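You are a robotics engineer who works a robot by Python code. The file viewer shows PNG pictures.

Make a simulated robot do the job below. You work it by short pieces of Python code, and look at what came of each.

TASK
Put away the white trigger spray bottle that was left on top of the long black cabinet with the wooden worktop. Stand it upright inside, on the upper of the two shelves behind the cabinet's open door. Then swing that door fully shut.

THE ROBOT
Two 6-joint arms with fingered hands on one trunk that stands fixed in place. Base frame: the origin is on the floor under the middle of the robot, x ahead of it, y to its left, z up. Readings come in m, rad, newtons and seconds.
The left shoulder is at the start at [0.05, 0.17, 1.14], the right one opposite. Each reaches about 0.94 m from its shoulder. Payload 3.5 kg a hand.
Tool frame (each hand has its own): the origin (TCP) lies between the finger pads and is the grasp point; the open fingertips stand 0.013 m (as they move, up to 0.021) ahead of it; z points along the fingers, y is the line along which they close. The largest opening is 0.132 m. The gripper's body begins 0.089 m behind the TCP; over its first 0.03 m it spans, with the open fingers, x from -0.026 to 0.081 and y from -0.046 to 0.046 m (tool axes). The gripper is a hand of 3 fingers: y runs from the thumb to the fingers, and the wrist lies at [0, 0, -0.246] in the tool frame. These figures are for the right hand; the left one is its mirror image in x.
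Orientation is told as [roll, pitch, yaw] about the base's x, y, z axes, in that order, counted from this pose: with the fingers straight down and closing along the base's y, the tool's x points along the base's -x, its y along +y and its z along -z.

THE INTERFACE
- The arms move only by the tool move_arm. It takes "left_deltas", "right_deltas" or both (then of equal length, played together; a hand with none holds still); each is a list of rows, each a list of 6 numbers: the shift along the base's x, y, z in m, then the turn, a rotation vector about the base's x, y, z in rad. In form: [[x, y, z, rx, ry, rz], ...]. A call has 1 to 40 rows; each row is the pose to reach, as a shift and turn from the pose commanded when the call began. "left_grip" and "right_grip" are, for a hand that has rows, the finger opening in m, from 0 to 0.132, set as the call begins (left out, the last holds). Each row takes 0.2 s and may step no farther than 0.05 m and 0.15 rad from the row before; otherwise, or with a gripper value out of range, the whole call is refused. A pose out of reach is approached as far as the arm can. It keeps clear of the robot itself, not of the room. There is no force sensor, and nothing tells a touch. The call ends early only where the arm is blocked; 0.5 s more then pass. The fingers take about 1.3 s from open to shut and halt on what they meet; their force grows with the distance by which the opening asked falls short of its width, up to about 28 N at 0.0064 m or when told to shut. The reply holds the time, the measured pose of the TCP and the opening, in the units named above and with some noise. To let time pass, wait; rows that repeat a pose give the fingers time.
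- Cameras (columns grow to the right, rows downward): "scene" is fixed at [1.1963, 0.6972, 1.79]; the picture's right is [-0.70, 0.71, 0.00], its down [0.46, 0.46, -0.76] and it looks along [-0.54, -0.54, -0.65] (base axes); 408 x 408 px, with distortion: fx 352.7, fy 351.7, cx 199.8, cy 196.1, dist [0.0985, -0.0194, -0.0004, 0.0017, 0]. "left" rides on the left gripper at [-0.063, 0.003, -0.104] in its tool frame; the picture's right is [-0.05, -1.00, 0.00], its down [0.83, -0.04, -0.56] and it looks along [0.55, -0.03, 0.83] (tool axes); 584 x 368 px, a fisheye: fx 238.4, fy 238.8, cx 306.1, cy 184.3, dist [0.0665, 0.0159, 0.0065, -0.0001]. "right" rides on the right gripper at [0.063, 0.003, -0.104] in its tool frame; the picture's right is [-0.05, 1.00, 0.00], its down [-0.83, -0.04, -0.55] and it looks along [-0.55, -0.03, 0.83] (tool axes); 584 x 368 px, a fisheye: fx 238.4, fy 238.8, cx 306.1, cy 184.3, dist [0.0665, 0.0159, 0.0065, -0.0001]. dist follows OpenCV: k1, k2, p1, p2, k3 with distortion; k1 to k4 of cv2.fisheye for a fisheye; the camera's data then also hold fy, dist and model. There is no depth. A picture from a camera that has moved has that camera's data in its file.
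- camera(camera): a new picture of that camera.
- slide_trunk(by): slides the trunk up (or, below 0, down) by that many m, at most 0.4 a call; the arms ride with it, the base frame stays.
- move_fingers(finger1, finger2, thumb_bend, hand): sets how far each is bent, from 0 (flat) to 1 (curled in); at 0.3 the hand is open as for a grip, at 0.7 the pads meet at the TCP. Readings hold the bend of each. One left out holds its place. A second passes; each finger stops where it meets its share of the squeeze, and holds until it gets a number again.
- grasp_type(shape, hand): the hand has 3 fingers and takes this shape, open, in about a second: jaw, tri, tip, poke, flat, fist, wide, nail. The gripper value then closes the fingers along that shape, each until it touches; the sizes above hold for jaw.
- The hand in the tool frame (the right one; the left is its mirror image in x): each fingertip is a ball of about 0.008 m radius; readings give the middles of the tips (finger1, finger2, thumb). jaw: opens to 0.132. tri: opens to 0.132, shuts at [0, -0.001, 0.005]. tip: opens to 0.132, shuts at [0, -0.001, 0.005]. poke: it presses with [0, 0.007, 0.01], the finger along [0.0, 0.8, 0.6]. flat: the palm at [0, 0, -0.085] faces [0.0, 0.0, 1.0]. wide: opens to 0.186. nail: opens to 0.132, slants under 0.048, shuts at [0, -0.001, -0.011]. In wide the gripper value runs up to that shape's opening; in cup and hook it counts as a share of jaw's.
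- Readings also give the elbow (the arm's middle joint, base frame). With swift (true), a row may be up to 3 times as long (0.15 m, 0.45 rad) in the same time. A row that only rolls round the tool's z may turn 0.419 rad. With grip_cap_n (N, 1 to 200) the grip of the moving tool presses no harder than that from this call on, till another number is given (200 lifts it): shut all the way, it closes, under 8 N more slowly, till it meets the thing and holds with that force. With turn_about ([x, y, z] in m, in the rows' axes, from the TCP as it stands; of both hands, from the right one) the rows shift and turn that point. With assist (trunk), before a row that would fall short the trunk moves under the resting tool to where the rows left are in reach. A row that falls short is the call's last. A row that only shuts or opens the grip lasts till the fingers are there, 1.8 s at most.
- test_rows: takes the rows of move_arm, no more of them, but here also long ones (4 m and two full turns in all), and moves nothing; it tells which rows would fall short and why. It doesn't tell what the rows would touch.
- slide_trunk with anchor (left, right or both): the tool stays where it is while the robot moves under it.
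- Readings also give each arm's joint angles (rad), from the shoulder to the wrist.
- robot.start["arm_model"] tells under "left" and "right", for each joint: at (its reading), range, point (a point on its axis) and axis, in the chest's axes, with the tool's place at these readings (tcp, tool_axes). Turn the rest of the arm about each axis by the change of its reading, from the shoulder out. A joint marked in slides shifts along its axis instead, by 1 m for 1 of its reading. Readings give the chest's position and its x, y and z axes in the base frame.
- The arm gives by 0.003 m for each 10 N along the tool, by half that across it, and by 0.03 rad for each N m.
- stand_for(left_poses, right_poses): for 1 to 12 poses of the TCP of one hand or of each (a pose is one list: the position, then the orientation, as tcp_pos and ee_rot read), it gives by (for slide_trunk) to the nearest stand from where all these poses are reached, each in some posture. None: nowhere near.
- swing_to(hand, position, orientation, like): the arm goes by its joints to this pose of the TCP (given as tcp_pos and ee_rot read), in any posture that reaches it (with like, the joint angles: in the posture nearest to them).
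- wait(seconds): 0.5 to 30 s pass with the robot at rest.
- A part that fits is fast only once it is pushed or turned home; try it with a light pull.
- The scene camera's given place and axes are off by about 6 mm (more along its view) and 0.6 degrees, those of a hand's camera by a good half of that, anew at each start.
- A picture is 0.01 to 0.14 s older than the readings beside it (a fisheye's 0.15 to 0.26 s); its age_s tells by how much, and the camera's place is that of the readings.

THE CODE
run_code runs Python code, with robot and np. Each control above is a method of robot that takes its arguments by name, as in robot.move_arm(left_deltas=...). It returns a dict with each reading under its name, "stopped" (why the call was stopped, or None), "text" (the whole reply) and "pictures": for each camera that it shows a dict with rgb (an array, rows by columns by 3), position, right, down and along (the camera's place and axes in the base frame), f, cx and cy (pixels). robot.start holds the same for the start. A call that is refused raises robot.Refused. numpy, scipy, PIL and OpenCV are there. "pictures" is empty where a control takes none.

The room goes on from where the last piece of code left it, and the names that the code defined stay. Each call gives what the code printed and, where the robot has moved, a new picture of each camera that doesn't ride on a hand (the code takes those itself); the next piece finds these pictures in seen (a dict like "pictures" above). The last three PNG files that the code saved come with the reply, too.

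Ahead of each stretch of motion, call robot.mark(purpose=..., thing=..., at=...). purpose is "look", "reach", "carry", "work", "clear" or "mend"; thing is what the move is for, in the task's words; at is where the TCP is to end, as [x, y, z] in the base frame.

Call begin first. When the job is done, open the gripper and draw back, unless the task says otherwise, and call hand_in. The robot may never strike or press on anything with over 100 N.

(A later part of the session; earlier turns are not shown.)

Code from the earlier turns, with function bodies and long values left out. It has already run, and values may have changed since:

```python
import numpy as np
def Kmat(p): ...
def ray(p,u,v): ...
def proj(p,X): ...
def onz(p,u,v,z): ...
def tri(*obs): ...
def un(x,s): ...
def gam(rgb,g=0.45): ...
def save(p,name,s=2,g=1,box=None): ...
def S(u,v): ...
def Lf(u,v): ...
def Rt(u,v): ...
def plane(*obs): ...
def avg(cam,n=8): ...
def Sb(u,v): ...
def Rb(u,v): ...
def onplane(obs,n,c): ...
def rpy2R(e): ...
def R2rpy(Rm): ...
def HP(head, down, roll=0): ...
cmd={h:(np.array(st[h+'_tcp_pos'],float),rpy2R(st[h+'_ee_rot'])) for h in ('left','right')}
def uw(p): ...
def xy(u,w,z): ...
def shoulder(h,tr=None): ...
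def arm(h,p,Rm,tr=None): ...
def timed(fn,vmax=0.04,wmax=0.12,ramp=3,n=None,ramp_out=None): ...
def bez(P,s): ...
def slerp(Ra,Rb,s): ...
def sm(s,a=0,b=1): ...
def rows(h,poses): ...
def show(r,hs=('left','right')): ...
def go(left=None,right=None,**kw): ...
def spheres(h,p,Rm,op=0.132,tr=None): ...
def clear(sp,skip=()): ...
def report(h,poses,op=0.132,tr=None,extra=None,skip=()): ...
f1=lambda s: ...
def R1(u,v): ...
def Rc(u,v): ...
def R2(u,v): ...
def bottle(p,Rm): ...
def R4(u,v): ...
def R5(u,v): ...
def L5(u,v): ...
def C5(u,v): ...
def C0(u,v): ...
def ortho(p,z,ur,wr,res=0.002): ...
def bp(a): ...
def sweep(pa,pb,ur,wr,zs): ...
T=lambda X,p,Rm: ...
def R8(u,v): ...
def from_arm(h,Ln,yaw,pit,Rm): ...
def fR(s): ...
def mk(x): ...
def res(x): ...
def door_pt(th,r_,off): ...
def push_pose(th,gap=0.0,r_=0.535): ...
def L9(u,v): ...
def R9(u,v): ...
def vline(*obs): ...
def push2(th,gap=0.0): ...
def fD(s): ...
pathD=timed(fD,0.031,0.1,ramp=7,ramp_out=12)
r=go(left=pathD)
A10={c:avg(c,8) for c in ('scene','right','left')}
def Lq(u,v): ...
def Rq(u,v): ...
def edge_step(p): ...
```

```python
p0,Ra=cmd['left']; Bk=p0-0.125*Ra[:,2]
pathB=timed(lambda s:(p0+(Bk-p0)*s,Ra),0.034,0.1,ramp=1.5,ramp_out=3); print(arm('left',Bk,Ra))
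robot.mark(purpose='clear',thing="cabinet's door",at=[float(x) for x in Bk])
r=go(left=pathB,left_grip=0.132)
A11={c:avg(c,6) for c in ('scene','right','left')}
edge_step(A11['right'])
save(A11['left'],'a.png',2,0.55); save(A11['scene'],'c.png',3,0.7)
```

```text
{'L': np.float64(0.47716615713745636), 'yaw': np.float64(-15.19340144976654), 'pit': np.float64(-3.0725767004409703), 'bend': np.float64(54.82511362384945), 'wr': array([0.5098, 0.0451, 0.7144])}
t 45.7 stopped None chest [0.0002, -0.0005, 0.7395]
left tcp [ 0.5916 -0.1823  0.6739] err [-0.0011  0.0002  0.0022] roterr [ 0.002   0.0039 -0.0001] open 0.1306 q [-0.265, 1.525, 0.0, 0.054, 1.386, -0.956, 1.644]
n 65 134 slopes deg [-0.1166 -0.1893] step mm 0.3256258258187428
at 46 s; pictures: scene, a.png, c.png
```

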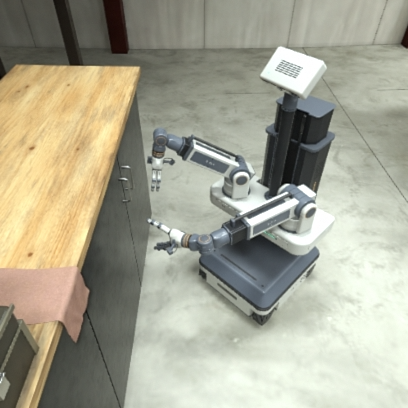

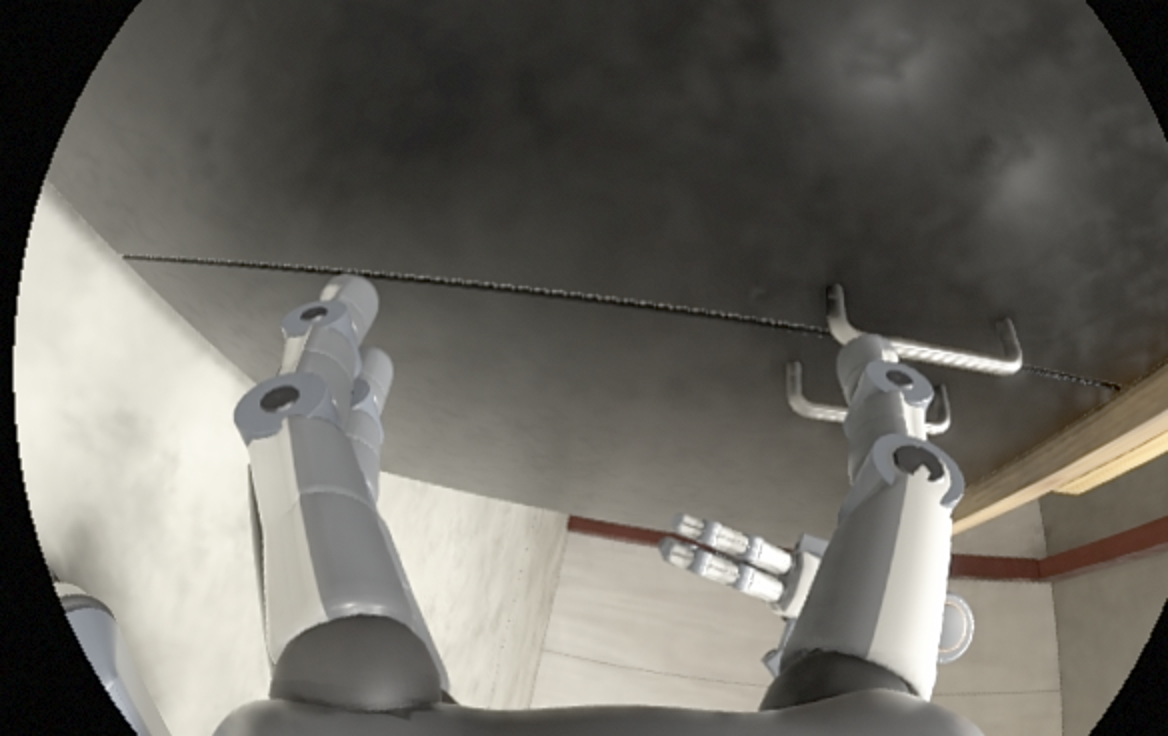

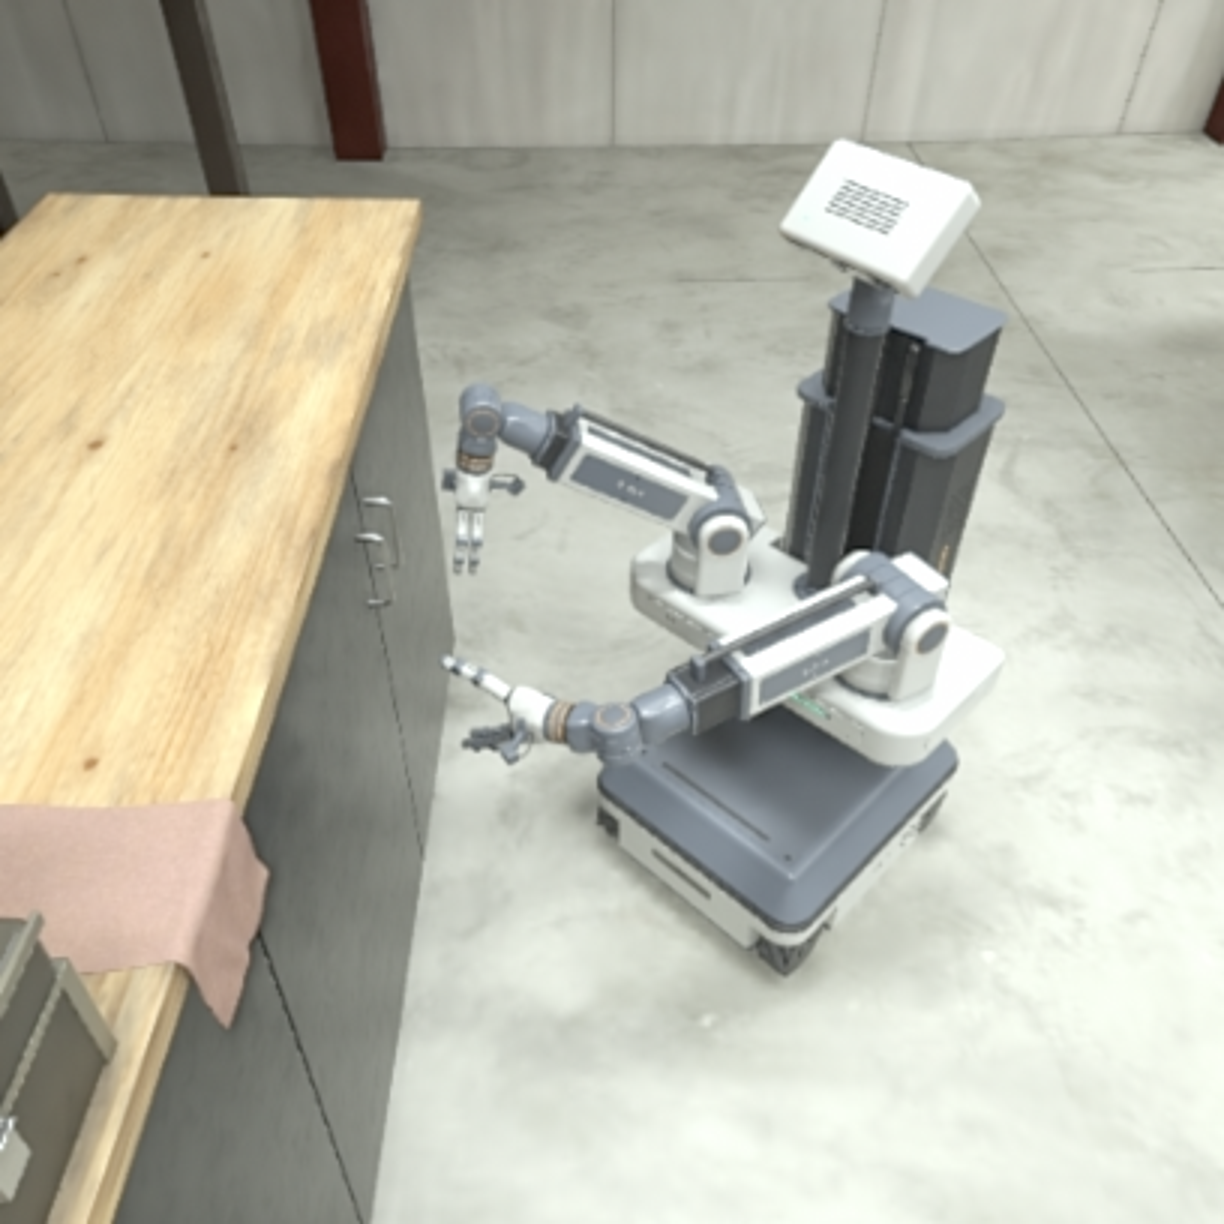

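Request:
hand_in()

```text
Handed in.
```

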